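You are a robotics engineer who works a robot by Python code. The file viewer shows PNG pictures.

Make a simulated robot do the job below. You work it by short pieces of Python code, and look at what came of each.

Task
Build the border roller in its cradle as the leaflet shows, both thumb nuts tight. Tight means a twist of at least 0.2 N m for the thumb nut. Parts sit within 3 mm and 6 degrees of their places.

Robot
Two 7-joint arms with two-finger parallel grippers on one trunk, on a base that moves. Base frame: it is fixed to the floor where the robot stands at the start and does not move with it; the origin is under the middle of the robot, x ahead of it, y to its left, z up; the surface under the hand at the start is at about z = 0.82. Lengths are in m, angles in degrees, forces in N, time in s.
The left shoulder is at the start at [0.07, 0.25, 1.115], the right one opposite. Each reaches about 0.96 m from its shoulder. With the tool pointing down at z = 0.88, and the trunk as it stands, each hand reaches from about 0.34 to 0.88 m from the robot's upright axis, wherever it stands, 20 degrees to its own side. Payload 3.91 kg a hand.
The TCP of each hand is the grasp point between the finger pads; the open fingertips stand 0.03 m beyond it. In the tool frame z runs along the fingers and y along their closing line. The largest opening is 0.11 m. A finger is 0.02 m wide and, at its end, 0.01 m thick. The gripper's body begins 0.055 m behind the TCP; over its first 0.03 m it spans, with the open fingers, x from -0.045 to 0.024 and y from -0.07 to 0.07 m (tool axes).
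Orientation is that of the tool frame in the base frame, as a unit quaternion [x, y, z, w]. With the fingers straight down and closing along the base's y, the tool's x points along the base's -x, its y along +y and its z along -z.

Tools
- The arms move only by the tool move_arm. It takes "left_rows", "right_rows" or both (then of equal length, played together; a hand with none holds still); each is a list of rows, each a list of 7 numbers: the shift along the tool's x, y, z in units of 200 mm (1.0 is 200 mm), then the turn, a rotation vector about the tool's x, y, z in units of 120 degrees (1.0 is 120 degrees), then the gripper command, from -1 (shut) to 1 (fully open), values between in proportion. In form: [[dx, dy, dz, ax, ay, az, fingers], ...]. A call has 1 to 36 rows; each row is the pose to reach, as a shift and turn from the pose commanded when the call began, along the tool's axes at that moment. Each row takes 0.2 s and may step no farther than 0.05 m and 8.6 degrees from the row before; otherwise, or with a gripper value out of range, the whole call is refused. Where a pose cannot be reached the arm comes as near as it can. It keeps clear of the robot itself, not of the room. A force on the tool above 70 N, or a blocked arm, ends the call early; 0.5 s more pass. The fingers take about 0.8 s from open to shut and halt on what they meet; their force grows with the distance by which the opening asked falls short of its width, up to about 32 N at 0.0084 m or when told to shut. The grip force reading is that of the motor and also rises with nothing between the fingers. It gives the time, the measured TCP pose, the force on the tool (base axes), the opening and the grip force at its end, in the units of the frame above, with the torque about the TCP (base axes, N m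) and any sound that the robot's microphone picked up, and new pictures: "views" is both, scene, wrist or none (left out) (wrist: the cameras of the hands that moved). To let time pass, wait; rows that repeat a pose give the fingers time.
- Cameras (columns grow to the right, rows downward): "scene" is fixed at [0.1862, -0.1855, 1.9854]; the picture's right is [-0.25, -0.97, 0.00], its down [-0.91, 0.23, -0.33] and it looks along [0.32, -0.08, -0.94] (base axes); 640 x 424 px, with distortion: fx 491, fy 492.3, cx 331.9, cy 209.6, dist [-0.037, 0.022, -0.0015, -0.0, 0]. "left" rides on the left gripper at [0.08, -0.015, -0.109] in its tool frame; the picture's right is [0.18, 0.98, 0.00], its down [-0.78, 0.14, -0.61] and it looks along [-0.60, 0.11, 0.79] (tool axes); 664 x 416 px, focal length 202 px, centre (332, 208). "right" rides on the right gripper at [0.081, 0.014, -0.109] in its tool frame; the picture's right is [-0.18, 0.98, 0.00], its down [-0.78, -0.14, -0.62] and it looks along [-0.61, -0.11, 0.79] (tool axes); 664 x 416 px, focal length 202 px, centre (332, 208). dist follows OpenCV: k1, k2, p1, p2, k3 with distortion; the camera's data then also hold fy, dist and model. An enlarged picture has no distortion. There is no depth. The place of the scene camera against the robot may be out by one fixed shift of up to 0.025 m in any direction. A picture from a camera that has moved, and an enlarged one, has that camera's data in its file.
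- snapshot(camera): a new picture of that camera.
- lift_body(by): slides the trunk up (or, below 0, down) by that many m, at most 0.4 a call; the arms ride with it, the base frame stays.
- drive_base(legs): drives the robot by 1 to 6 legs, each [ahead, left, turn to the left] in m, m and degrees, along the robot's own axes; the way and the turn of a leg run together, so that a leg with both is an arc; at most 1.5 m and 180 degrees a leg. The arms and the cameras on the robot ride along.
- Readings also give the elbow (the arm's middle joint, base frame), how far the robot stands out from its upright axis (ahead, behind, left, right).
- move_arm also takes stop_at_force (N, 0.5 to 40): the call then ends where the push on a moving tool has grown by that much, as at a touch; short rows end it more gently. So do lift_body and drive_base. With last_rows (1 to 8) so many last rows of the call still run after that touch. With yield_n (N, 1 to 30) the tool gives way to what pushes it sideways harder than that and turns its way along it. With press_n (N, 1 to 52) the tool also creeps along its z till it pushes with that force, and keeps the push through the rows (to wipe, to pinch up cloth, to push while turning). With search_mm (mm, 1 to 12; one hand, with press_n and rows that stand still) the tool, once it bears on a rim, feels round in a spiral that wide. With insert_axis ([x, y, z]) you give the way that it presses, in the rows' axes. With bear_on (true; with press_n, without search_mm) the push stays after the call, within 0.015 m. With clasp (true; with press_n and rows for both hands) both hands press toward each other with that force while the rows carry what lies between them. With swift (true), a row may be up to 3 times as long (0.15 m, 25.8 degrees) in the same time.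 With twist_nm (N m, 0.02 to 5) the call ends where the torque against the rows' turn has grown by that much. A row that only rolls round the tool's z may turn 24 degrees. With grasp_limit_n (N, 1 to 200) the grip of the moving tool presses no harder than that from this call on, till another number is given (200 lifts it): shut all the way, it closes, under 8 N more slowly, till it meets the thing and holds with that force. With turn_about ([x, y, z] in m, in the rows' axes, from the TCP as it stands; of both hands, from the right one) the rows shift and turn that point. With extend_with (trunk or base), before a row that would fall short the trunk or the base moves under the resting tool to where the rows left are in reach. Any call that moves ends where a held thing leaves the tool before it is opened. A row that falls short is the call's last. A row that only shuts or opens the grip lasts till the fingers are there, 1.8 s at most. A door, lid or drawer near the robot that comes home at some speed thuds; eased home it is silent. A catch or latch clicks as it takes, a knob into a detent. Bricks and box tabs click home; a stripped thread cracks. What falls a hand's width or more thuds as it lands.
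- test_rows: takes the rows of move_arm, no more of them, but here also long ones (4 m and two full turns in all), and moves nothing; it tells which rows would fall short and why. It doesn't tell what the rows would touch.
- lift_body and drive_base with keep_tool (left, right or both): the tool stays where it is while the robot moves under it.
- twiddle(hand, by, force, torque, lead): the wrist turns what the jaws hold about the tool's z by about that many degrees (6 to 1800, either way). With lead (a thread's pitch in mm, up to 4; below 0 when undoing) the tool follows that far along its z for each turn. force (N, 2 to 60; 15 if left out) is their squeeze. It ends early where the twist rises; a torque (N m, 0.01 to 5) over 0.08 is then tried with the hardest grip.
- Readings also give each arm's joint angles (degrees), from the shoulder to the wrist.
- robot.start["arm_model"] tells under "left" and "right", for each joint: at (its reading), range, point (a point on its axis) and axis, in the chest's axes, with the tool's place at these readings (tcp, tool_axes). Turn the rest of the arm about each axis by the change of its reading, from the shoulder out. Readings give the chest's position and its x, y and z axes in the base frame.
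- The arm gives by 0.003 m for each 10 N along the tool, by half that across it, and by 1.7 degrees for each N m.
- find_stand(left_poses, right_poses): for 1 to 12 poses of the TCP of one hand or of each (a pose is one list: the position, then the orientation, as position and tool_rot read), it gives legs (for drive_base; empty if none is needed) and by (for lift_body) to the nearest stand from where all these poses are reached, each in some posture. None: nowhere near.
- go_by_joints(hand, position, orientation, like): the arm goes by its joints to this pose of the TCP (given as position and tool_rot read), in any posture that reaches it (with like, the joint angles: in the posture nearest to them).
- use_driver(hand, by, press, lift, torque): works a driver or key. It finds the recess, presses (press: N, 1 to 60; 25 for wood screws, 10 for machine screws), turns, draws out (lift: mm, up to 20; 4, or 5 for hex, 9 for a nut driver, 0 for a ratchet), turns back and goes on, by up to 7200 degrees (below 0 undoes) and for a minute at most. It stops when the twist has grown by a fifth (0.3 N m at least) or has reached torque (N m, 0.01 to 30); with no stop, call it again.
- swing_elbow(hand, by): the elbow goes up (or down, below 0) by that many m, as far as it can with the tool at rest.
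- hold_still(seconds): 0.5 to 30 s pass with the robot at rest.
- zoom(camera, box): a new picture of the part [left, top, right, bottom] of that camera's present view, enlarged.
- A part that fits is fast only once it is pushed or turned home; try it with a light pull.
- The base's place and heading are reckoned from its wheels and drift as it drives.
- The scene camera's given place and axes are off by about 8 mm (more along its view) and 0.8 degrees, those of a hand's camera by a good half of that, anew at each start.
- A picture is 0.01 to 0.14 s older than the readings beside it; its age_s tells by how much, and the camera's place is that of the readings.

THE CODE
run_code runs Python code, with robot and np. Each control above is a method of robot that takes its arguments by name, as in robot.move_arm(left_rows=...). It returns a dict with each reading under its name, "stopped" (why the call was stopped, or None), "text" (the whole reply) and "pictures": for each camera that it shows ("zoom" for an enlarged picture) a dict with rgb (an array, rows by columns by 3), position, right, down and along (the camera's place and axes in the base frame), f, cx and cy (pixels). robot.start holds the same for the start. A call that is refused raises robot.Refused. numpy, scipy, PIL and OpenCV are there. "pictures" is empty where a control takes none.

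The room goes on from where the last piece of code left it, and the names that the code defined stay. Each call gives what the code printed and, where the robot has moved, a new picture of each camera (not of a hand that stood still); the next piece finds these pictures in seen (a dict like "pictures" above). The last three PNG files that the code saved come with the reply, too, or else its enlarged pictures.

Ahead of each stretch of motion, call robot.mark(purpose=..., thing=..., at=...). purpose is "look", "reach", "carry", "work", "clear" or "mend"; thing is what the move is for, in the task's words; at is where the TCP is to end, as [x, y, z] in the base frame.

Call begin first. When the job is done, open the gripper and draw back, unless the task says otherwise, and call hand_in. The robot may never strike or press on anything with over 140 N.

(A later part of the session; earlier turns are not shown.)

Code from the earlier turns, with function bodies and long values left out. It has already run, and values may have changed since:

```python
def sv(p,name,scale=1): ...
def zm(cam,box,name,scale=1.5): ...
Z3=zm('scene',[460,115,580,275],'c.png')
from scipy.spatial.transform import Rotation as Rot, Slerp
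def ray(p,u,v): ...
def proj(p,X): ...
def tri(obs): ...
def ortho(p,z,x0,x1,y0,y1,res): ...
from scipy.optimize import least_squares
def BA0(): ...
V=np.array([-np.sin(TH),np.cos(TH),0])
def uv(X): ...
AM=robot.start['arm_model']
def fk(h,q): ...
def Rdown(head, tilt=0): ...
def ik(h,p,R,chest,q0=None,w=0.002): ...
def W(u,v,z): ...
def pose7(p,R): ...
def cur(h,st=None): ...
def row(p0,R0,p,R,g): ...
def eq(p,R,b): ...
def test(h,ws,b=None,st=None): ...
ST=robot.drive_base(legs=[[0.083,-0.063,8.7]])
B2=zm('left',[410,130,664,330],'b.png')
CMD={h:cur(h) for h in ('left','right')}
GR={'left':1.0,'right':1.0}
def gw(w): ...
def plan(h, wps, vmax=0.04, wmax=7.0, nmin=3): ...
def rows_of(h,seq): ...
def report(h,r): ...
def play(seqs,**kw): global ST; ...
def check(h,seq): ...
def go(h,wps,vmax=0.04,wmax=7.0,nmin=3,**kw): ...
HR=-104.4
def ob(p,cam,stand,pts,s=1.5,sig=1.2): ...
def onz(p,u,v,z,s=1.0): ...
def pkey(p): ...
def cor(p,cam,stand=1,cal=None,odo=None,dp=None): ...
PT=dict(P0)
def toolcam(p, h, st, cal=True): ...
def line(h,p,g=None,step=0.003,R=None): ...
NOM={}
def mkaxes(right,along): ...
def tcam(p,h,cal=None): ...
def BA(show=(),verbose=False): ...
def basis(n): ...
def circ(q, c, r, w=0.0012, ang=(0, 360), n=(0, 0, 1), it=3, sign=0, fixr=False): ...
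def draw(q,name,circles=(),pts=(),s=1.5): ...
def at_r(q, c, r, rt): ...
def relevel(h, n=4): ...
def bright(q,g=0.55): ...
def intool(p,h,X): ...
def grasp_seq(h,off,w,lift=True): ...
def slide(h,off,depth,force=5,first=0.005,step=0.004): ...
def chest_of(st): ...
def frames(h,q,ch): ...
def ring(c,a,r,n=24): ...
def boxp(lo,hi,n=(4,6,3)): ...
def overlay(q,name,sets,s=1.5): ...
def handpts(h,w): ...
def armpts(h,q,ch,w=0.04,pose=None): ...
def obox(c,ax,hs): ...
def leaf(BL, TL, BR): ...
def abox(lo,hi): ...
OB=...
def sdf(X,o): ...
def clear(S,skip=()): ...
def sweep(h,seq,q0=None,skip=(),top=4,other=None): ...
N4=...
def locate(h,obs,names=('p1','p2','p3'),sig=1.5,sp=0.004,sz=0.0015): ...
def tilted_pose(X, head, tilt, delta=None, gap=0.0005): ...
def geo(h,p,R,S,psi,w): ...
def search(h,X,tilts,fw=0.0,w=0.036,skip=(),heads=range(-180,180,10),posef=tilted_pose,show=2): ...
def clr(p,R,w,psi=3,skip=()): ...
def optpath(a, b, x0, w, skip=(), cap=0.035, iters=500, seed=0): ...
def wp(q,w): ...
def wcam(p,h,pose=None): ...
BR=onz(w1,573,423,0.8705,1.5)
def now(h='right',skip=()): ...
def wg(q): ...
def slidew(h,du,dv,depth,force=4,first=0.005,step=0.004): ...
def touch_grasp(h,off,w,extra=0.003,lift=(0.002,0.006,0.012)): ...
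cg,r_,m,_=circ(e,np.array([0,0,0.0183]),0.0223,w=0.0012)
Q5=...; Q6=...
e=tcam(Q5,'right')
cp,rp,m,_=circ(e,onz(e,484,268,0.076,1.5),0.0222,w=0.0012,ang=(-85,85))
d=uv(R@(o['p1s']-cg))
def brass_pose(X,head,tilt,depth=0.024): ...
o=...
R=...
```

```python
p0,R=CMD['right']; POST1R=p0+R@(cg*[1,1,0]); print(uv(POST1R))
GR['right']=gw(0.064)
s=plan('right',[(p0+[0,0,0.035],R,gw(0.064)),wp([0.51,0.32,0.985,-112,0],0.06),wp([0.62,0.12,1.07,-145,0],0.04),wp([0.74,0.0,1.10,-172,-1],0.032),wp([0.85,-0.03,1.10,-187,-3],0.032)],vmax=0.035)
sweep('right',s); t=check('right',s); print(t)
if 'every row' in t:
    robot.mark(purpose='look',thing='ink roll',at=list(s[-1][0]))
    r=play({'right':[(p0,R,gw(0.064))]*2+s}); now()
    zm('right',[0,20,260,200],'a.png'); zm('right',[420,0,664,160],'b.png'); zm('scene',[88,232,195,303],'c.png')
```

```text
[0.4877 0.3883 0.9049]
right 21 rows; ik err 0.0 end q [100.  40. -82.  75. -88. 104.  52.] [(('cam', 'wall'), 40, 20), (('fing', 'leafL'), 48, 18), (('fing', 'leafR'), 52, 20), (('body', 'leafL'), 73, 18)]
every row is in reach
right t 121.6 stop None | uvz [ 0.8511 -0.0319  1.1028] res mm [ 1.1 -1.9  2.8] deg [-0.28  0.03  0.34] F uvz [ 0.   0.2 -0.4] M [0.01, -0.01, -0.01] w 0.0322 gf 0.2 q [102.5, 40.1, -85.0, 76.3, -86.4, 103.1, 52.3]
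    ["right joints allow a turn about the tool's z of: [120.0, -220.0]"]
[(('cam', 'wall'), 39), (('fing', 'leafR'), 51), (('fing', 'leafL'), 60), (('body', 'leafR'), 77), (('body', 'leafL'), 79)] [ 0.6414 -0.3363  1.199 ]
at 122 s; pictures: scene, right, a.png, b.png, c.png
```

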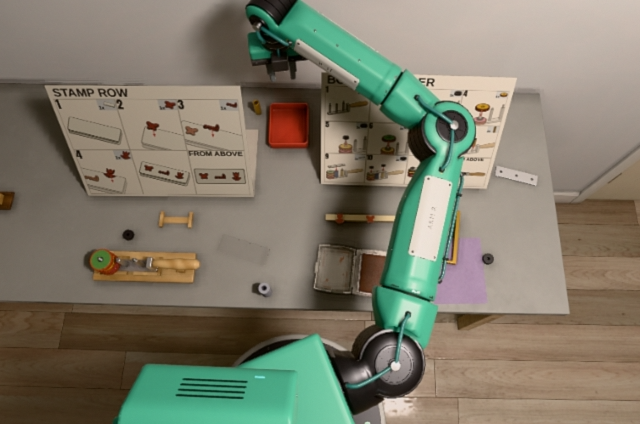

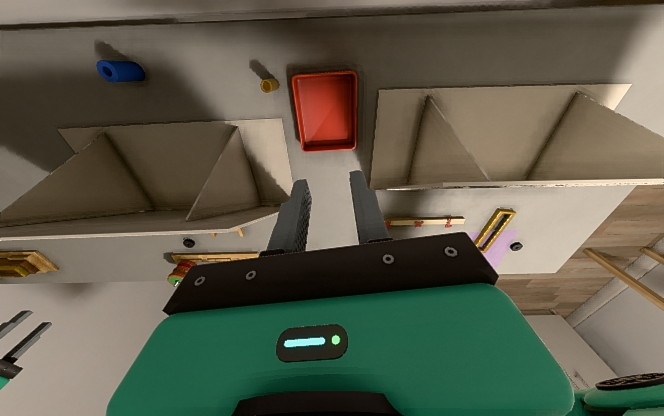

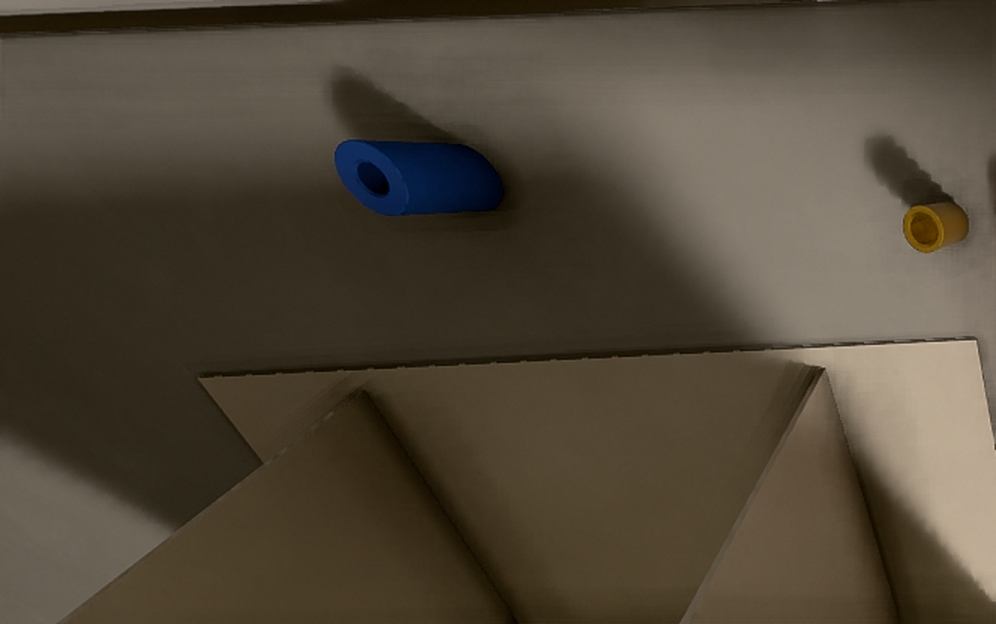

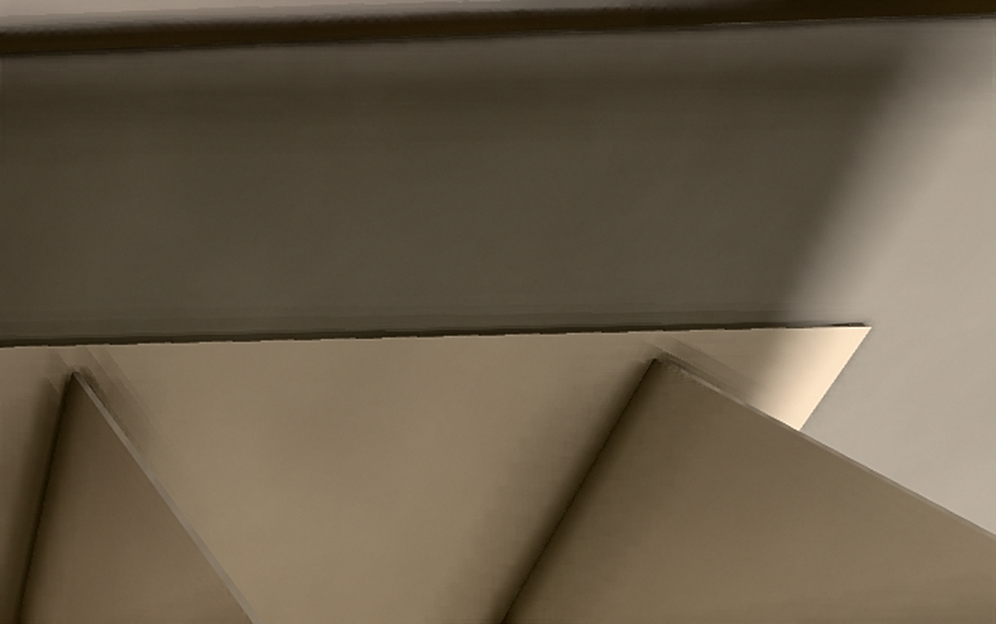

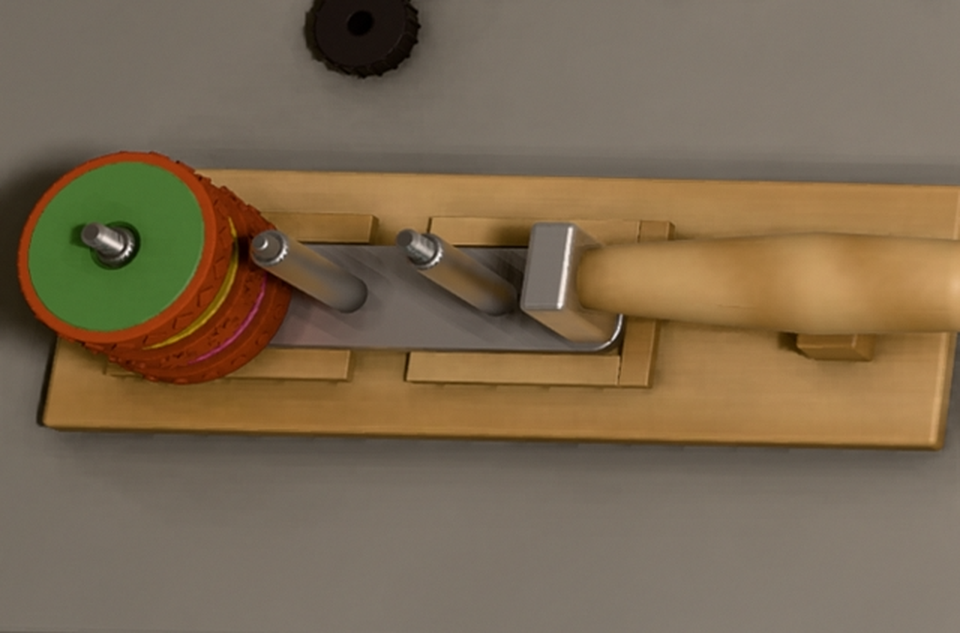

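```python
V1=zm('right',[70,35,180,105],'a.png'); PV=cur('right'); V0=seen['right']
w=wcam(V1,'right'); w0=wcam(V0,'right')
V2=zm('right',[0,20,300,210],'b.png'); w2=wcam(V2,'right')
X=onz(w0,106,70,0.8705); c,r_,m,_=circ(bright(w),X,0.013,w=0.002); print(uv(c),r_,m)
cb,rb,m,_=circ(bright(w),np.r_[c[:2],0.82],0.013,w=0.003,ang=(-170,-50),fixr=True); print(uv(cb),rb,m)
draw(bright(w),'a.png',[(c,r_),(cb,rb)])
for n,(u,v,z) in dict(brass=(266,85,0.8705),baseTL=(58,130,0.823),baseTR=(281,118,0.823),rib2=(106,134,0.823),rib1=(237,127,0.823),e1=(0,30,0.82),e2=(332,17,0.82),e3=(660,5,0.82),wl1=(0,25,0.82),wl2=(332,10,0.82)).items(): print(n,uv(onz(w0,u,v,z)))
for n,(u,v) in dict(top1=(0,240),top2=(200,236),top3=(255,233)).items(): print(n,uv(onz(w0,u,v,1.084)))
```

```text
[0.9405 0.2816 0.8705] 0.012845653508845669 5.412381259282603e-05
[0.9404 0.2812 0.82  ] 0.013 5.390554133048991e-05
brass [0.915  0.0604 0.8705]
baseTL [0.8577 0.4781 0.823 ]
baseTR [0.8612 0.0582 0.823 ]
rib2 [0.847  0.3935 0.823 ]
rib1 [0.8492 0.1425 0.823 ]
e1 [0.9982 0.4528 0.82  ]
e2 [ 0.9921 -0.0396  0.82  ]
e3 [ 0.9855 -0.5019  0.82  ]
wl1 [1.0035 0.4474 0.82  ]
wl2 [ 0.9994 -0.0399  0.82  ]
top1 [0.8169 0.2639 1.084 ]
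top2 [0.8142 0.0839 1.084 ]
top3 [0.8157 0.0348 1.084 ]
at 122 s; pictures: b.png, a.png
```

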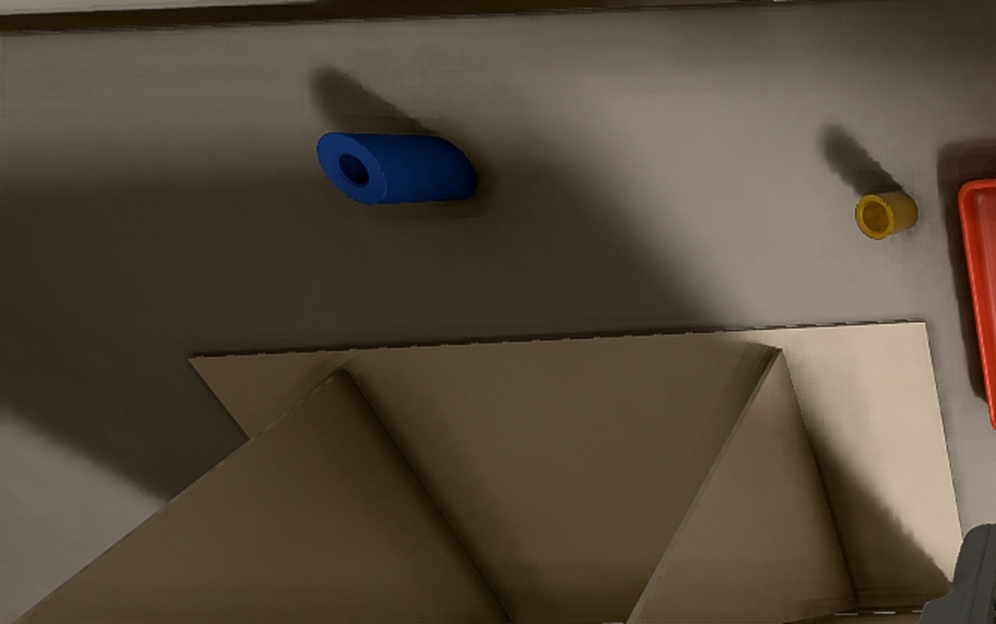

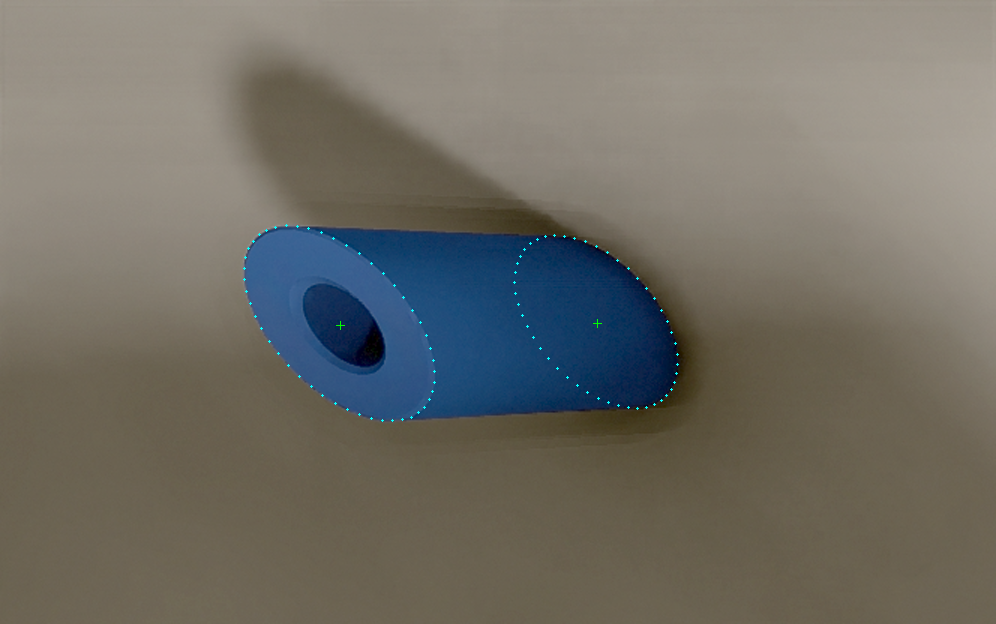

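```python
z=zm('scene',[530,160,620,220],'a.png'); q=cor(z,'scene')
z2=zm('right',[250,0,420,60],'b.png')
z3=zm('left',[380,100,664,330],'c.png')
for u,v in [(615,345),(700,347)]: print(uv(onz(cor(Z3,'scene'),u,v,0.0,1.5)))
print(ST['stands out'],uv(np.r_[ST['robot x, y, heading'][:2],0]))
```

```text
[ 0.9736 -1.1003  0.    ]
[ 0.9724 -1.1928  0.    ]
[0.785, 0.29, 0.672, 0.567] [ 0.0994 -0.0326  0.    ]
at 122 s; pictures: a.png, b.png, c.png
```

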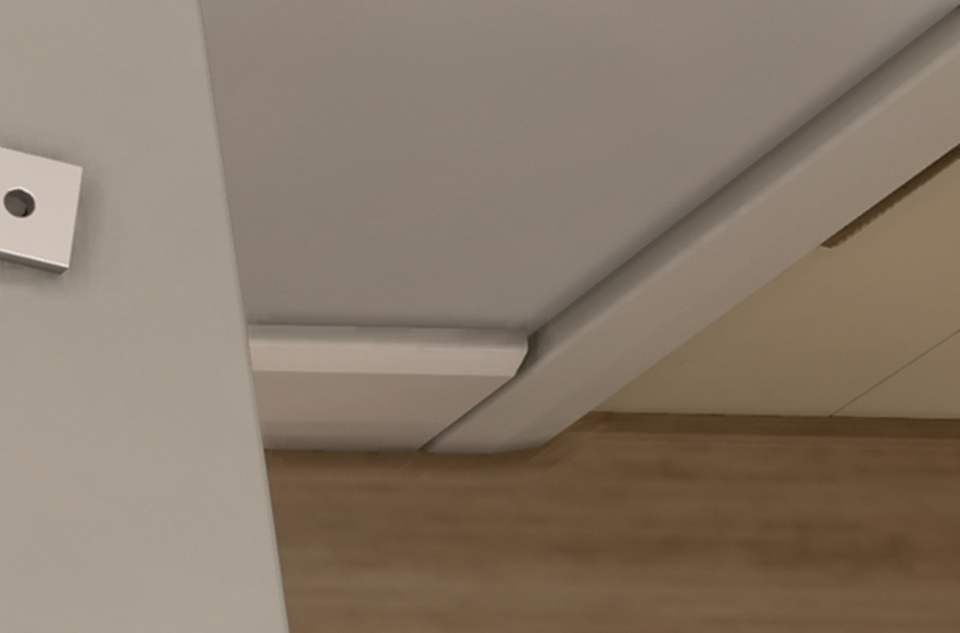

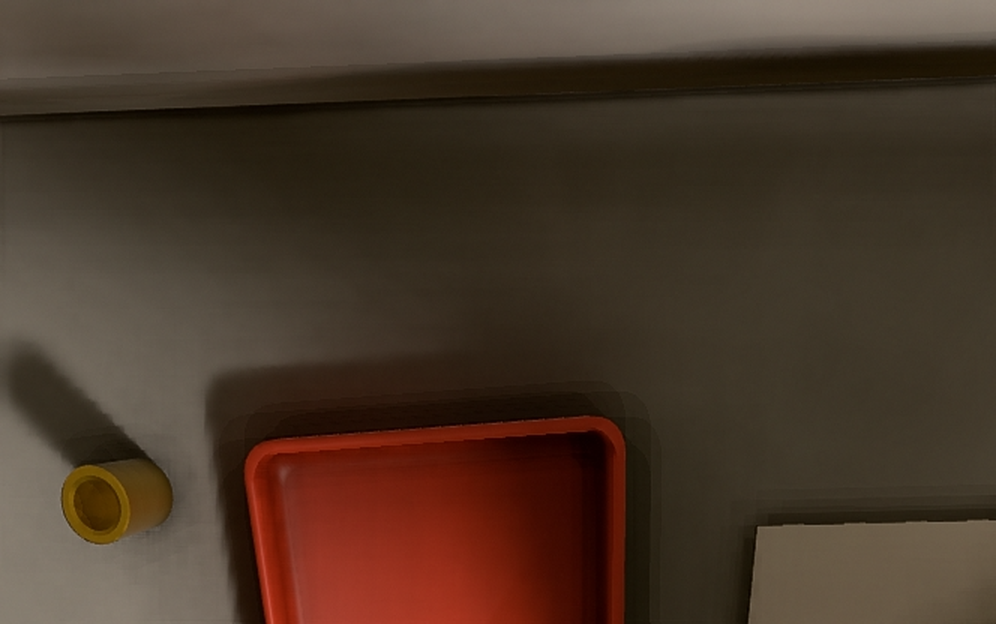

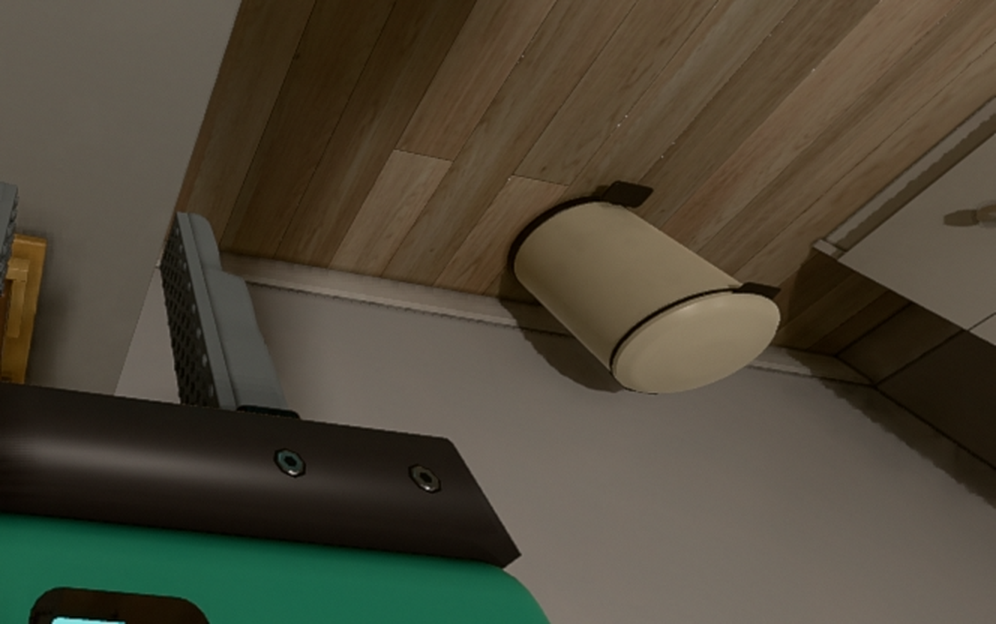

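```python
w=wcam(N4,'right',(W(0.4891,0.385,0.9435),Rdown(HR)))
for z in (0.25,0.35): print('column foot',uv(onz(w,270,465,z,1.5)),uv(onz(w,284,478,z,1.5)))
sc=cor(seen['scene'],'scene'); print('chest front',uv(onz(sc,322,337,1.2)),uv(onz(sc,150,365,1.35)))
BLUE=c.copy() if False else W(0.9405,0.2815,0.8705)
OB['wall']=obox([1.002+0.25,0,1],[[1,-0.012,0],[0.012,1,0],[0,0,1]],[0.25,3,2])
d=np.array([-0.063,0,0.202]); L=np.linalg.norm(d); d/=L; nn=np.array([d[2],0,-d[0]])
OB['ribL2']=obox(np.array([0.8175,0.394,0.924])-nn*0.02,[d,[0,1,0],nn],[L/2,0.004,0.02])
OB['blue']=abox((0.9275,0.2685,0.8),(0.9535,0.2945,0.871))
def handpts(h,w):
    cy=NOM[h]['position'][1]; by=max(0.056,w/2+0.018)
    return {'body':np.vstack([boxp(np.array([-0.045,-by,-0.085]),np.array([0.024,by,-0.055]),(6,11,3)),boxp(np.array([-0.045,-0.056,-0.12]),np.array([0.024,0.056,-0.085]),(5,9,3))]),'cam':boxp(np.array([0.066,cy-0.016,-0.135]),np.array([0.102,cy+0.016,-0.098]),(3,3,3)),
       'fing':np.vstack([boxp(np.array([-0.01,w/2,0.0]),np.array([0.01,w/2+0.01,0.03]),(3,2,4)),boxp(np.array([-0.01,-w/2-0.01,0.0]),np.array([0.01,-w/2,0.03]),(3,2,4)),boxp(np.array([-0.011,w/2,-0.055]),np.array([0.011,w/2+0.018,0.0]),(3,2,7)),boxp(np.array([-0.011,-w/2-0.018,-0.055]),np.array([0.011,-w/2,0.0]),(3,2,7))])}
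def blue_pose(head,tilt,depth=0.024):
    R=Rdown(head,tilt); return np.r_[BLUE[:2],0.8705-depth/2]-R@np.array([0,0,0.03-depth/2]),R
for S in [(0.36,0.0,1.35),(0.36,0.1,1.40),(0.36,0.2,1.45),(0.38,0.1,1.50),(0.36,0.28,1.50)]:
  for psi in (0,30,60):
    res=[]
    for head in range(-220,30,10):
        for tilt in (-8,-4,0,4,8):
            p,R=blue_pose(head,tilt); g=geo('right',p,R,W(*S),psi,0.042)
            if g is None: continue
            c=clear(g[0],('blue','rail','ink','roll','handle','tray','baseR','brass')); ks=sorted(c,key=c.get)[:2]; res.append((round(c[ks[0]]*1000),head,tilt,ks[0],ks[1],round(c[ks[1]]*1000)))
    res.sort(key=lambda t:-t[0]); print(S,psi,res[:2])
```

```text
column foot [-0.0163 -0.0063  0.25  ] [-0.0035 -0.0391  0.25  ]
column foot [0.0487 0.0528 0.35  ] [0.0599 0.0241 0.35  ]
chest front [ 0.2956 -0.1269  1.2   ] [0.2462 0.0799 1.35  ]
(0.36, 0.0, 1.35) 0 [(3, -120, 0, ('drum', 'wall'), ('fore', 'leafL'), 4), (3, -110, -4, ('fore', 'leafL'), ('drum', 'wall'), 5)]
(0.36, 0.0, 1.35) 30 [(16, -20, 4, ('drum', 'wall'), ('body', 'wall'), 20), (16, -10, 4, ('drum', 'wall'), ('body', 'wall'), 20)]
(0.36, 0.0, 1.35) 60 [(20, -20, 8, ('fore', 'leafL'), ('body', 'wall'), 26), (20, -10, 8, ('fore', 'leafL'), ('body', 'wall'), 26)]
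(0.36, 0.1, 1.4) 0 [(6, -110, -4, ('fore', 'leafL'), ('drum', 'wall'), 6), (6, -100, 4, ('body', 'wall'), ('drum', 'wall'), 6)]
(0.36, 0.1, 1.4) 30 [(17, -20, 4, ('drum', 'wall'), ('body', 'wall'), 20), (17, -10, 4, ('drum', 'wall'), ('body', 'wall'), 20)]
(0.36, 0.1, 1.4) 60 [(24, -20, 8, ('fore', 'leafL'), ('body', 'wall'), 26), (24, -10, 8, ('fore', 'leafL'), ('body', 'wall'), 26)]
(0.36, 0.2, 1.45) 0 [(7, -110, -4, ('drum', 'wall'), ('fore', 'leafL'), 7), (6, -120, -4, ('body', 'wall'), ('fore', 'leafL'), 6)]
(0.36, 0.2, 1.45) 30 [(19, -20, 4, ('drum', 'wall'), ('body', 'wall'), 20), (19, -10, 4, ('drum', 'wall'), ('body', 'wall'), 20)]
(0.36, 0.2, 1.45) 60 [(24, -20, 8, ('fore', 'leafL'), ('body', 'wall'), 26), (24, -10, 8, ('fore', 'leafL'), ('body', 'wall'), 26)]
(0.38, 0.1, 1.5) 0 [(13, -20, 4, ('fore', 'leafL'), ('drum', 'wall'), 19), (13, -10, 4, ('fore', 'leafL'), ('drum', 'wall'), 19)]
(0.38, 0.1, 1.5) 30 [(19, -20, 4, ('drum', 'wall'), ('body', 'wall'), 20), (19, -10, 4, ('drum', 'wall'), ('body', 'wall'), 20)]
(0.38, 0.1, 1.5) 60 [(24, -20, 8, ('fore', 'leafL'), ('body', 'wall'), 26), (24, -10, 8, ('fore', 'leafL'), ('body', 'wall'), 26)]
(0.36, 0.28, 1.5) 0 [(8, -20, 0, ('drum', 'wall'), ('fore', 'leafL'), 11), (8, -10, 0, ('drum', 'wall'), ('fore', 'leafL'), 11)]
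(0.36, 0.28, 1.5) 30 [(20, -20, 4, ('body', 'wall'), ('drum', 'wall'), 21), (20, -10, 4, ('body', 'wall'), ('fore', 'leafL'), 21)]
(0.36, 0.28, 1.5) 60 [(21, -20, 8, ('fore', 'leafL'), ('body', 'wall'), 26), (21, -10, 8, ('fore', 'leafL'), ('body', 'wall'), 26)]
at 122 s; pictures: none, as the robot has not moved
```

```python
print('table front-left corner',uv(onz(cor(B2,'left'),963,376,0.82,1.5)),uv(onz(cor(B2,'left'),465,578,0.82,1.5)))
def chest_at(bu,bv,hd,dz): return (W(bu,bv,1.118+dz)+0.003*np.array([np.cos(np.radians(hd)),np.sin(np.radians(hd)),0]),Rot.from_euler('z',hd,degrees=True).as_matrix())
def swivel(h,J):
    S,E,Wr=J[1],J[3],J[5]; n=(Wr-S)/np.linalg.norm(Wr-S); up=np.array([0,0,1.])-n*n[2]; up/=np.linalg.norm(up); side=np.cross(n,up)*(1 if h=='right' else -1)
    return np.degrees(np.arctan2((E-S)@up,(E-S)@side))
def ikp(h,p,R,ch,psi,q0):
    rg=np.array(AM[h]['range'])
    def f(q):
        a,b,J,_=frames(h,q,ch); return np.r_[(a-p)*100,Rot.from_matrix(b@R.T).as_rotvec()*30,(swivel(h,J)-psi)*0.02]
    s=least_squares(f,np.clip(q0,rg[:,0]+4,rg[:,1]-4),bounds=(rg[:,0]+3,rg[:,1]-3)); a,b,J,_=frames(h,s.x,ch)
    return s.x,np.linalg.norm(a-p),swivel(h,J)
SK=('blue','rail','ink','roll','handle','tray','baseR','brass')
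for st in [(0.20,0.25,8.9,0.27),(0.20,0.30,8.9,0.33),(0.14,0.18,30,0.27),(0.15,0.22,30,0.33),(0.17,0.22,20,0.30)]:
    ch=chest_at(*st); print(st,'shoulder',uv(frames('right',ST['right_joint angles'],ch)[2][1]))
    for psi in (20,40,60):
        o=[]
        for tilt in (4,6,8):
            p,R=blue_pose(-14.4,tilt); q,e,ps=ikp('right',p,R,ch,psi,[80,30,-120,50,-110,50,-110])
            c=clear(armpts('right',q,ch,0.042),SK); k=min(c,key=c.get); o.append((tilt,k,round(c[k]*1000)))
        print('  psi',round(ps),np.round(q),round(e,4),o)
```

```text
table front-left corner [0.4132 1.2653 0.82  ] [0.9387 1.2757 0.82  ]
(0.2, 0.25, 8.9, 0.27) shoulder [0.3618 0.0494 1.389 ]
  psi 20 [  72.   28. -113.   62.  -99.   52. -114.] 0.0 [(4, ('drum', 'wall'), 15), (6, ('fore', 'leafL'), 15), (8, ('fore', 'leafL'), 11)]
  psi 40 [  82.   23. -134.   62.  -82.   41. -114.] 0.0 [(4, ('drum', 'wall'), 15), (6, ('drum', 'wall'), 22), (8, ('fore', 'leafL'), 19)]
  psi 50 [  85.   19. -144.   62.  -72.   36. -116.] 0.0 [(4, ('drum', 'wall'), 17), (6, ('drum', 'wall'), 22), (8, ('fore', 'leafL'), 21)]
(0.2, 0.3, 8.9, 0.33) shoulder [0.3618 0.0994 1.449 ]
  psi 20 [  65.   30. -110.   57. -101.   47. -119.] 0.0 [(4, ('drum', 'wall'), 17), (6, ('fore', 'leafL'), 16), (8, ('fore', 'leafL'), 11)]
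  psi 40 [  74.   25. -132.   57.  -84.   37. -119.] 0.0 [(4, ('drum', 'wall'), 18), (6, ('drum', 'wall'), 23), (8, ('fore', 'leafL'), 19)]
  psi 52 [  78.   21. -144.   57.  -72.   32. -121.] 0.0 [(4, ('drum', 'wall'), 19), (6, ('drum', 'wall'), 25), (8, ('fore', 'leafL'), 22)]
(0.14, 0.18, 30, 0.27) shoulder [0.3631 0.0511 1.389 ]
  psi 20 [  66.   48. -103.   63.  -99.   52. -114.] 0.0 [(4, ('drum', 'wall'), 15), (6, ('fore', 'leafL'), 16), (8, ('fore', 'leafL'), 11)]
  psi 40 [  79.   44. -130.   63.  -83.   41. -114.] 0.0 [(4, ('drum', 'wall'), 15), (6, ('drum', 'wall'), 22), (8, ('fore', 'leafL'), 20)]
  psi 52 [  85.   40. -144.   63.  -71.   35. -116.] 0.0 [(4, ('drum', 'wall'), 17), (6, ('drum', 'wall'), 23), (8, ('fore', 'leafL'), 22)]
(0.15, 0.22, 30, 0.33) shoulder [0.3731 0.0911 1.449 ]
  psi 20 [  57.   49.  -98.   60. -102.   47. -116.] 0.0 [(4, ('drum', 'wall'), 16), (6, ('fore', 'leafL'), 19), (8, ('fore', 'leafL'), 14)]
  psi 40 [  70.   45. -125.   60.  -86.   37. -115.] 0.0 [(4, ('drum', 'wall'), 16), (6, ('drum', 'wall'), 22), (8, ('fore', 'leafL'), 21)]
  psi 56 [  78.   40. -144.   60.  -70.   29. -118.] 0.0 [(4, ('drum', 'wall'), 19), (6, ('drum', 'wall'), 24), (8, ('fore', 'leafL'), 25)]
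(0.17, 0.22, 20, 0.3) shoulder [0.3674 0.0543 1.419 ]
  psi 20 [  67.   38. -107.   60. -100.   50. -115.] 0.0 [(4, ('drum', 'wall'), 15), (6, ('fore', 'leafL'), 17), (8, ('fore', 'leafL'), 13)]
  psi 40 [  77.   33. -131.   60.  -83.   40. -114.] 0.0 [(4, ('drum', 'wall'), 16), (6, ('drum', 'wall'), 22), (8, ('fore', 'leafL'), 20)]
  psi 52 [  81.   29. -144.   60.  -71.   33. -117.] 0.0 [(4, ('drum', 'wall'), 17), (6, ('drum', 'wall'), 23), (8, ('fore', 'leafL'), 22)]
at 122 s; pictures: none, as the robot has not moved
```

```python
SB=W(0.362,0.05,1.399)
_cam=np.array([[a,b,c_] for a in (-1,0,1) for b in (-1,0,1) for c_ in (-1,0,1)],float); _cam=_cam*0.0145*np.where(np.abs(_cam).sum(1)>=2,0.9,1)[:,None]
_old=handpts
def handpts(h,w,_old=_old):
    P=_old(h,w); N=NOM[h]; A=np.stack([N['right'],N['down'],N['along']]); P['cam']=tcam(seen['right'] if 'right' in seen else V0,h)['position']-N['along']*0.0135+_cam@A if False else N['position']+[0.002,0,0]-N['along']*0.0135+_cam@A
    return P
print(handpts('right',0.04)['cam'].max(0),handpts('right',0.04)['cam'].min(0))
SKB=('rail','ink','roll','handle','tray','baseR','brass','leafR')
def clr(p,R,w,psi=35,skip=SKB):
    g=geo('right',p,R,SB,psi,w)
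    if g is None: return {('reach','x'):-0.05}
    c=clear(g[0],skip); c[('fing','blue')]+=0.02; return c
for z in (1.08,1.04,1.0,0.97,0.94,0.91):
    res=[]
    for head in (-104,-75,-45,-30,-14.4,0):
        for tilt in (-5,0,5,10):
            for u in np.arange(0.90,0.971,0.005):
                c=clr(W(u,0.2815,z),Rdown(head,tilt),0.042); k=min(c,key=c.get); res.append((round(c[k]*1000),head,tilt,round(u,3),k))
    res.sort(key=lambda t:-t[0]); print(z,res[0],'| head -14:',[r for r in res if r[1]==-14.4][:2])
```

```text
[ 0.1111  0.0319 -0.1013] [ 0.0704 -0.0003 -0.138 ]
1.08 (65, -14.4, 10, np.float64(0.905), ('body', 'wall')) | head -14: [(65, -14.4, 10, np.float64(0.905), ('body', 'wall')), (63, -14.4, 10, np.float64(0.9), ('fing', 'leafL'))]
1.04 (49, -14.4, 5, np.float64(0.905), ('cam', 'leafL')) | head -14: [(49, -14.4, 5, np.float64(0.905), ('cam', 'leafL')), (48, -14.4, 5, np.float64(0.9), ('body', 'leafL'))]
1.0 (29, -104, -5, np.float64(0.91), ('body', 'leafL')) | head -14: [(23, -14.4, -5, np.float64(0.9), ('cam', 'leafL')), (21, -14.4, -5, np.float64(0.905), ('drum', 'wall'))]
0.97 (30, -104, -5, np.float64(0.91), ('body', 'leafL')) | head -14: [(10, -14.4, 10, np.float64(0.96), ('cam', 'leafL')), (7, -14.4, -5, np.float64(0.92), ('cam', 'leafL'))]
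0.94 (32, -104, -5, np.float64(0.91), ('drum', 'wall')) | head -14: [(16, -14.4, 10, np.float64(0.95), ('cam', 'leafL')), (15, -14.4, 10, np.float64(0.955), ('body', 'wall'))]
0.91 (28, -104, -5, np.float64(0.915), ('drum', 'wall')) | head -14: [(22, -14.4, 10, np.float64(0.945), ('drum', 'leafL')), (21, -14.4, 5, np.float64(0.935), ('cam', 'leafL'))]
at 122 s; pictures: none, as the robot has not moved
```

```python
def Rroll(head,roll,tilt=0): return Rot.from_rotvec(-V*np.radians(roll)).as_matrix()@Rdown(head,tilt)
def blue_pose(roll,depth=0.026,head=HR):
    R=Rroll(head,roll); return np.r_[BLUE[:2],0.8705-depth/2]-R@np.array([0,0,0.03-depth/2]),R
for roll in (4,5,6,7,8):
    p,R=blue_pose(roll); o=[]
    for psi in (20,35,50):
        c=clr(p,R,0.042,psi); o.append([(k[0]+'-'+k[1],round(c[k]*1000)) for k in sorted(c,key=c.get)[:3]])
    print(roll,uv(p),o)
for z in (1.12,1.08,1.04,1.0,0.97,0.94,0.91,0.89):
    res=[]
    for roll in (0,3,6):
        for u in np.arange(0.89,0.945,0.0025):
            c=clr(W(u,0.2815,z),Rroll(HR,roll),0.042); k=min(c,key=c.get); res.append((round(c[k]*1000),roll,round(float(u),4),k))
    res.sort(key=lambda t:-t[0]); print(z,res[0],[r for r in res if r[1]==6][:1])
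```

```text
4 [0.9393 0.2815 0.8745] [[('body-wall', 13), ('drum-wall', 17), ('fore-leafL', 18)], [('body-wall', 13), ('drum-wall', 17), ('fore-leafL', 26)], [('body-wall', 13), ('drum-wall', 19), ('fing-wall', 27)]]
5 [0.939  0.2815 0.8744] [[('body-wall', 15), ('fore-leafL', 16), ('drum-wall', 20)], [('body-wall', 15), ('drum-wall', 20), ('fore-leafL', 24)], [('body-wall', 15), ('drum-wall', 22), ('fing-blue', 27)]]
6 [0.9387 0.2815 0.8744] [[('fore-leafL', 15), ('body-wall', 16), ('drum-wall', 23)], [('body-wall', 16), ('fore-leafL', 22), ('drum-wall', 23)], [('body-wall', 16), ('drum-wall', 24), ('fore-leafL', 25)]]
7 [0.9384 0.2815 0.8744] [[('fore-leafL', 12), ('body-wall', 18), ('drum-wall', 26)], [('body-wall', 18), ('fore-leafL', 19), ('drum-wall', 26)], [('body-wall', 18), ('fore-leafL', 23), ('fing-blue', 26)]]
8 [0.9381 0.2815 0.8743] [[('fore-leafL', 10), ('body-wall', 19), ('fing-blue', 26)], [('fore-leafL', 17), ('body-wall', 19), ('fing-blue', 26)], [('body-wall', 19), ('fore-leafL', 20), ('fing-blue', 26)]]
1.12 (50, 6, 0.9025, ('fing', 'leafL')) [(50, 6, 0.9025, ('fing', 'leafL'))]
1.08 (45, 6, 0.91, ('body', 'wall')) [(45, 6, 0.91, ('body', 'wall'))]
1.04 (34, 6, 0.92, ('body', 'leafL')) [(34, 6, 0.92, ('body', 'leafL'))]
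1.0 (32, 3, 0.9175, ('body', 'leafL')) [(32, 6, 0.9225, ('body', 'wall'))]
0.97 (31, 3, 0.9175, ('body', 'leafL')) [(30, 6, 0.925, ('body', 'wall'))]
0.94 (34, 3, 0.915, ('drum', 'leafL')) [(32, 6, 0.9225, ('drum', 'leafL'))]
0.91 (28, 0, 0.9125, ('drum', 'leafL')) [(22, 6, 0.93, ('drum', 'leafL'))]
0.89 (22, 6, 0.9325, ('fing', 'blue')) [(22, 6, 0.9325, ('fing', 'blue'))]
at 122 s; pictures: none, as the robot has not moved
```

```python
pB,RB=blue_pose(6)
robot.mark(purpose='reach',thing='blue ink roll',at=list(pB))
def resync(r):
    global ST; ST=r
    for h in ('left','right'): CMD[h]=cur(h,r)
    print({k:r[k] for k in ('stopped','time_s','robot x, y, heading','chest position','trunk travel left (down, up)')})
    for h in ('left','right'): print(h,uv(cur(h)[0]),r[h+'_joint angles'],'elbow',uv(np.array(r[h+'_elbow'])),'psi',round(swivel(h,frames(h,r[h+'_joint angles'],chest_of(r))[2])),'F',r[h+'_contact_force'])
resync(robot.lift_body(by=0.28,keep_tool='right')); now()
s=plan('right',[(W(0.80,0.0,1.16),Rroll(HR,6),gw(0.042))],vmax=0.03); sweep('right',s); t=check('right',s); print(t)
```

```text
{'stopped': None, 'time_s': 126.3, 'robot x, y, heading': [0.0882, -0.0563, 8.9], 'chest position': [0.0931, -0.0561, 1.404], 'trunk travel left (down, up)': [-0.841, 0.099]}
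left [0.4625 0.7006 1.2692] [95.1, 65.2, -88.5, 79.7, -89.0, 96.2, -98.6] elbow [0.0942 0.6222 1.4198] psi -4 F [0.2, 0.1, -0.1]
right [ 0.8497 -0.031   1.1023] [81.9, 41.7, -93.5, 79.6, -97.1, 78.5, 54.4] elbow [ 0.6447 -0.3467  1.3582] psi 3 F [0.0, -0.6, -0.1]
[(('cam', 'wall'), 48), (('fing', 'leafR'), 52), (('fing', 'leafL'), 59), (('body', 'leafR'), 77), (('body', 'leafL'), 79)] [ 0.6447 -0.3467  1.3582]
right 14 rows; ik err 0.0 end q [ 88.  42. -96.  91. -97.  81. -17.] [(('fing', 'leafL'), 48, 5), (('cam', 'wall'), 49, 0), (('fing', 'leafR'), 53, 0), (('body', 'leafR'), 79, 0)]
every row is in reach
at 126 s; pictures: scene, left
```

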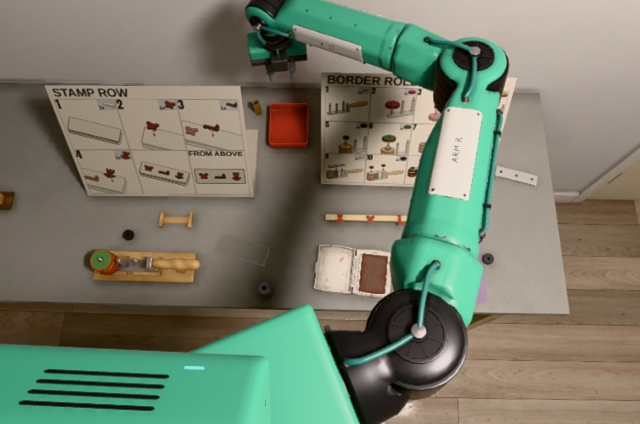

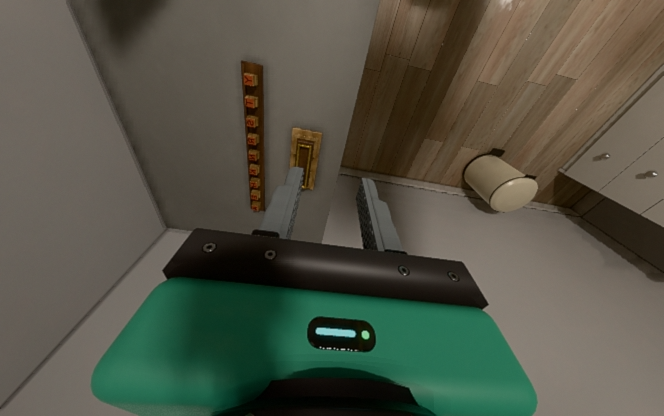

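```python
r=play({'right':s})
if not r['stopped']:
    resync(robot.drive_base(legs=[[0.204,0.220,0.0]])); now(); print(uv(np.r_[ST['robot x, y, heading'][:2],0]))
```

```text
right t 129.5 stop None | uvz [0.8014 0.0002 1.1594] res mm [ 1.4  0.2 -0.6] deg [ 0.13  0.1  -0.25] F uvz [-0.6  0.3  0.5] M [-0.01, -0.03, 0.0] w 0.0414 gf 0.0 q [88.0, 42.3, -95.2, 91.2, -97.4, 81.5, -16.8]
    ["right joints allow a turn about the tool's z of: [190.0, -150.0]"]
{'stopped': None, 'time_s': 132.1, 'robot x, y, heading': [0.2601, 0.2004, 8.3], 'chest position': [0.268, 0.206, 1.4061], 'trunk travel left (down, up)': [-0.841, 0.099]}
left [0.5657 0.9954 1.2692] [94.9, 65.2, -88.6, 79.8, -89.0, 95.9, -98.6] elbow [0.1975 0.9183 1.421 ] psi -3 F [0.5, -0.8, -0.6]
right [0.9045 0.2928 1.1597] [88.1, 42.3, -95.2, 91.3, -97.3, 81.6, -16.6] elbow [ 0.7505 -0.0543  1.3938] psi 4 F [-0.2, 0.4, 0.5]
[(('body', 'wall'), 51), (('drum', 'wall'), 54), (('fing', 'wall'), 62), (('fing', 'leafL'), 68), (('j7', 'wall'), 72)] [ 0.7505 -0.0543  1.3938]
[0.2021 0.2588 0.    ]
at 132 s; pictures: scene, right, left
```

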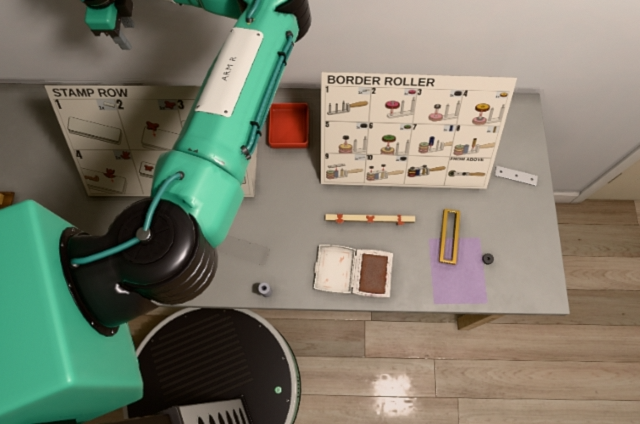

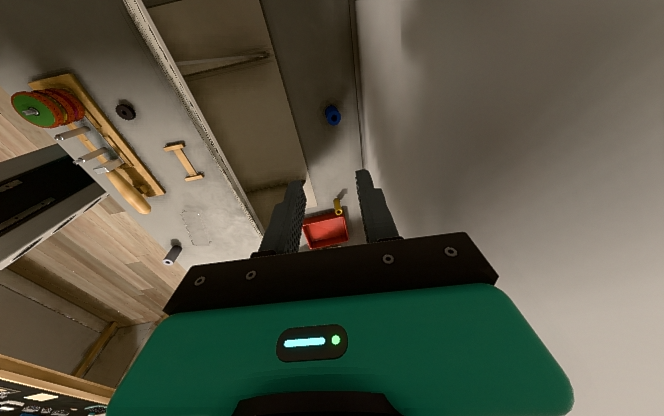

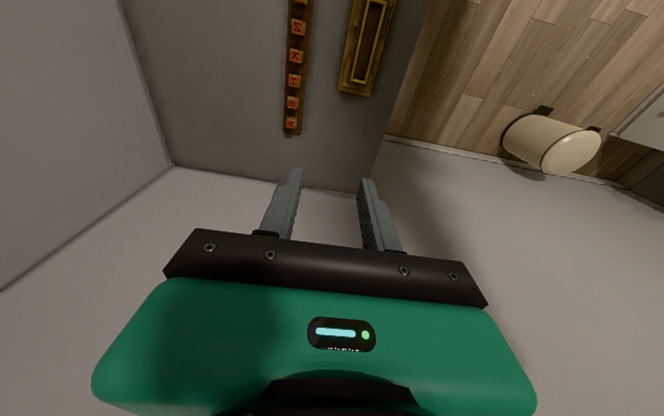

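```python
X1=zm('right',[250,40,400,140],'a.png'); X2=zm('right',[0,60,200,200],'b.png'); X3=zm('right',[285,175,395,255],'c.png')
w=wcam(X1,'right'); print(proj(w,np.array([BLUE,W(0.848,0.3935,0.823)]))*1.5)
w=wcam(X2,'right'); print(proj(w,np.array([PT['p1s'],PT['p2s'],PT['p3s'],PT['nutL']]))*1.5)
w=wcam(X3,'right'); print(proj(w,np.array([BR,PT['lL_base']]))*1.5)
```

```text
[[559.167  484.1242]
 [142.2938  95.2711]]
[[120.0212 250.6696]
 [260.2226 360.0802]
 [343.2129 467.3718]
 [562.8995 243.4831]]
[[494.1449 288.2819]
 [327.2335 244.2446]]
at 132 s; pictures: a.png, b.png, c.png
```

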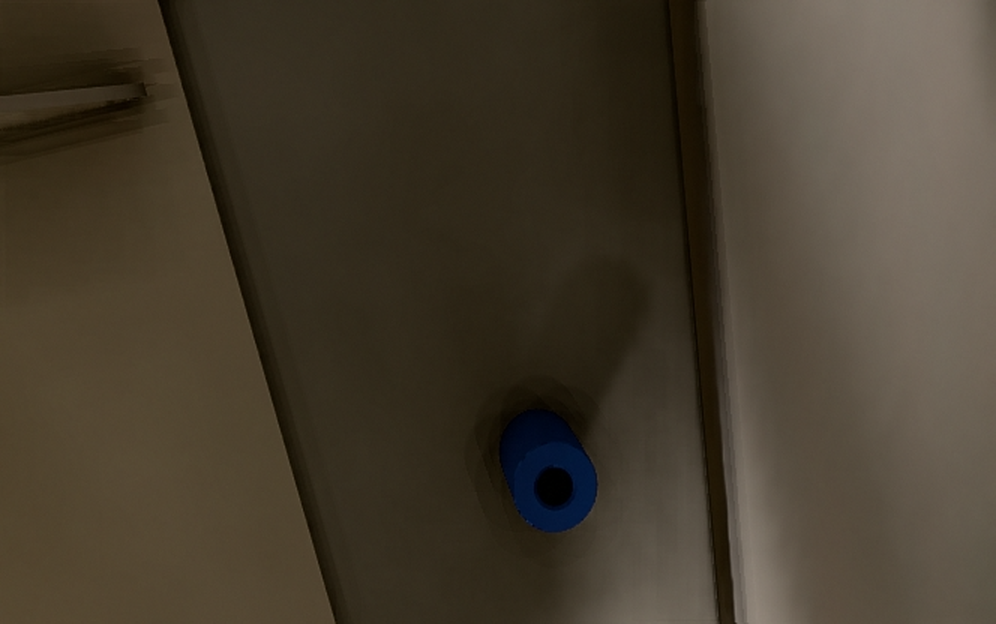

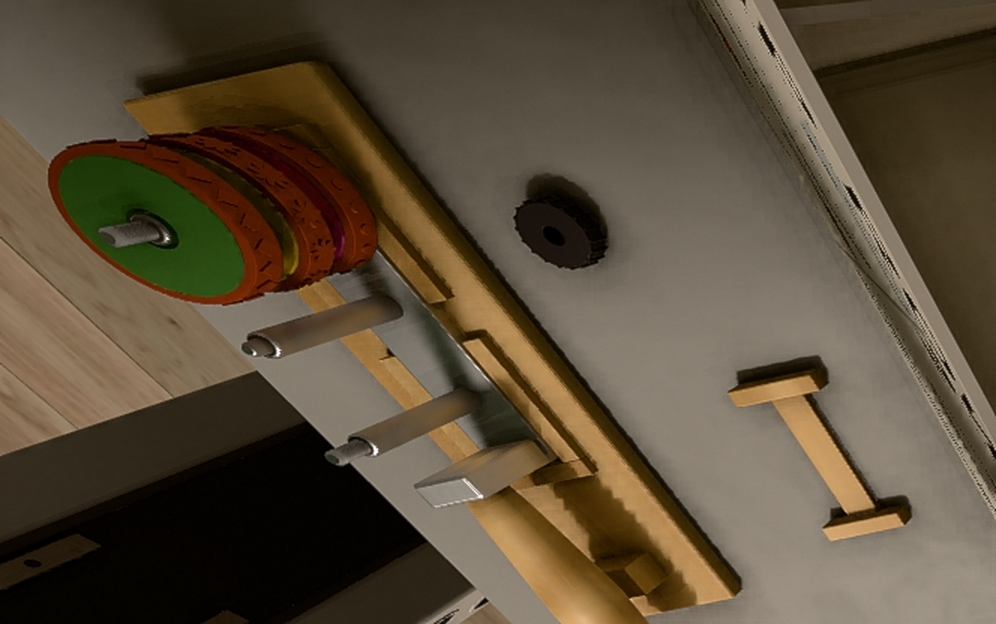

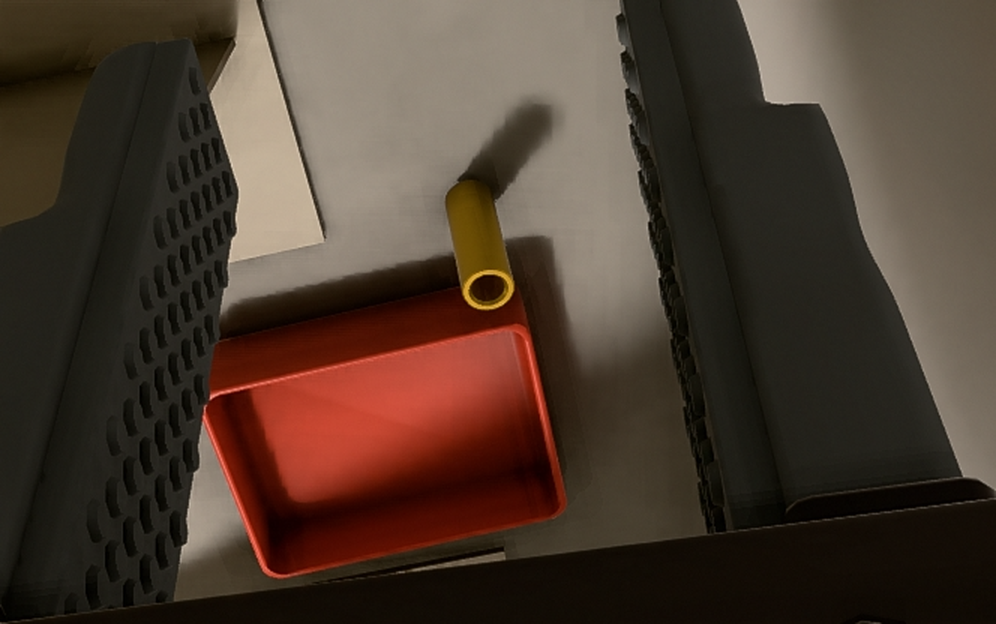

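```python
w=wcam(X1,'right'); Xb=onz(w,554,487,0.8705,1.5); print('blue',uv(Xb),'edge',uv(onz(w,702,420,0.82,1.5)),uv(onz(w,722,420,0.82,1.5)),'base',uv(onz(w,270,420,0.823,1.5)))
w0=wcam(seen['right'],'right')
for u,v in [(137,0),(200,125),(255,225)]: print('top edge',uv(onz(w0,u,v,1.084)))
BLUE=Xb; pB,RB=blue_pose(6)
ch=chest_of(ST)
for psi in (35,45,55):
    q,e,ps=ikp('right',*cur('right'),ch,psi,ST['right_joint angles']); print(psi,np.round(q),round(e,4),round(ps),frames('right',q,ch)[2][3][2]-ST['right_elbow'][2])
resync(robot.swing_elbow(hand='right',by=0.155)); now()
```

```text
blue [0.9388 0.281  0.8705] edge [0.9944 0.2792 0.82  ] [1.001  0.2778 0.82  ] base [0.857  0.3082 0.823 ]
top edge [0.8171 0.423  1.084 ]
top edge [0.8131 0.3496 1.084 ]
top edge [0.8119 0.2363 1.084 ]
35 [ 112.   34. -133.   91.  -76.   59.  -19.] 0.0 35 0.13003323719860305
45 [ 118.   28. -143.   91.  -67.   52.  -21.] 0.0 45 0.16449293896834405
55 [ 118.   28. -144.   91.  -67.   51.  -22.] 0.0 46 0.16645993026543793
{'stopped': None, 'time_s': 133.7, 'robot x, y, heading': [0.2601, 0.2002, 8.3], 'chest position': [0.2659, 0.2055, 1.4072], 'trunk travel left (down, up)': [-0.841, 0.099]}
left [0.5653 0.9958 1.2688] [95.2, 65.2, -88.9, 79.7, -88.9, 95.8, -98.6] elbow [0.1975 0.9183 1.421 ] psi -3 F [0.6, 0.3, 0.1]
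right [0.9039 0.2951 1.1601] [116.1, 30.4, -139.5, 91.3, -70.7, 54.4, -19.6] elbow [0.7347 0.0126 1.5497] psi 41 F [0.6, 0.3, 0.2]
[(('body', 'wall'), 51), (('drum', 'wall'), 55), (('fing', 'wall'), 63), (('fing', 'leafL'), 68), (('j7', 'wall'), 73)] [0.7347 0.0126 1.5497]
at 134 s; pictures: scene
```

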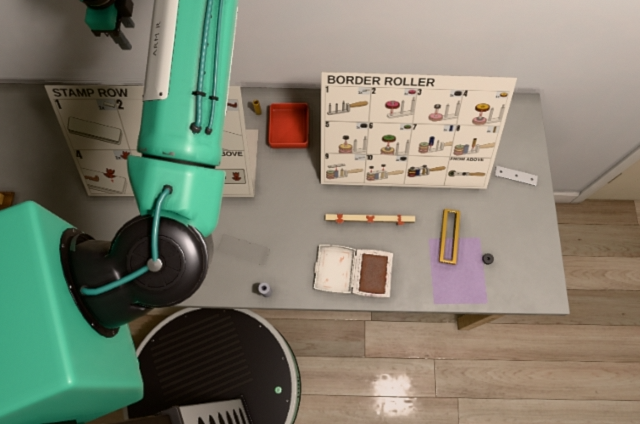

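```python
OB['wall']=obox([0.999+0.25,0,1],[[1,-0.012,0],[0.012,1,0],[0,0,1]],[0.25,3,2])
OB['leafL']=leaf((0.668,0.056,0.823),(0.816,0.056,1.085),(0.667,0.477,0.823))
OB['blue']=abox(uv(BLUE)-[0.013,0.013,0.07],uv(BLUE)+[0.013,0.013,0.0005])
g=gw(0.042)
s=plan('right',[(W(0.915,0.283,1.05),RB,g),(W(0.921,0.281,0.965),RB,g)],vmax=0.025); sweep('right',s); t=check('right',s); print(t)
if 'every row' in t:
    r=play({'right':s}); now(); print('psi',swivel('right',frames('right',ST['right_joint angles'],chest_of(ST))[2]))
    X4=zm('right',[277,110,417,200],'a.png')
    w=bright(wcam(X4,'right')); c,r_,m,_=circ(w,BLUE,0.013,w=0.002,ang=(200,400)); print(uv(c),r_,m); draw(w,'a.png',[(c,r_)])
```

```text
right 10 rows; ik err 0.0 end q [  94.   25. -142.   76.  -76.   41.  -22.] [(('body', 'wall'), 31, 9), (('body', 'leafL'), 33, 8), (('drum', 'wall'), 35, 9), (('fing', 'wall'), 42, 9)]
every row is in reach
right t 136.0 stop None | uvz [0.9221 0.28   0.9623] res mm [ 1.1 -1.  -2.7] deg [-0.    0.44 -0.01] F uvz [-0.4 -1.1  0.7] M [0.02, -0.01, 0.01] w 0.0414 gf 0.1 q [86.3, 32.2, -125.1, 76.6, -90.6, 51.2, -19.4]
    ["right joints allow a turn about the tool's z of: [190.0, -150.0]"]
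[(('body', 'wall'), 29), (('drum', 'wall'), 32), (('body', 'leafL'), 35), (('fing', 'wall'), 42), (('j7', 'leafL'), 49)] [0.7621 0.0116 1.3743]
psi 29.661195608592077
[0.9402 0.2831 0.8705] 0.012868522978361474 4.4346307114716266e-05
at 136 s; pictures: scene, right, a.png
```

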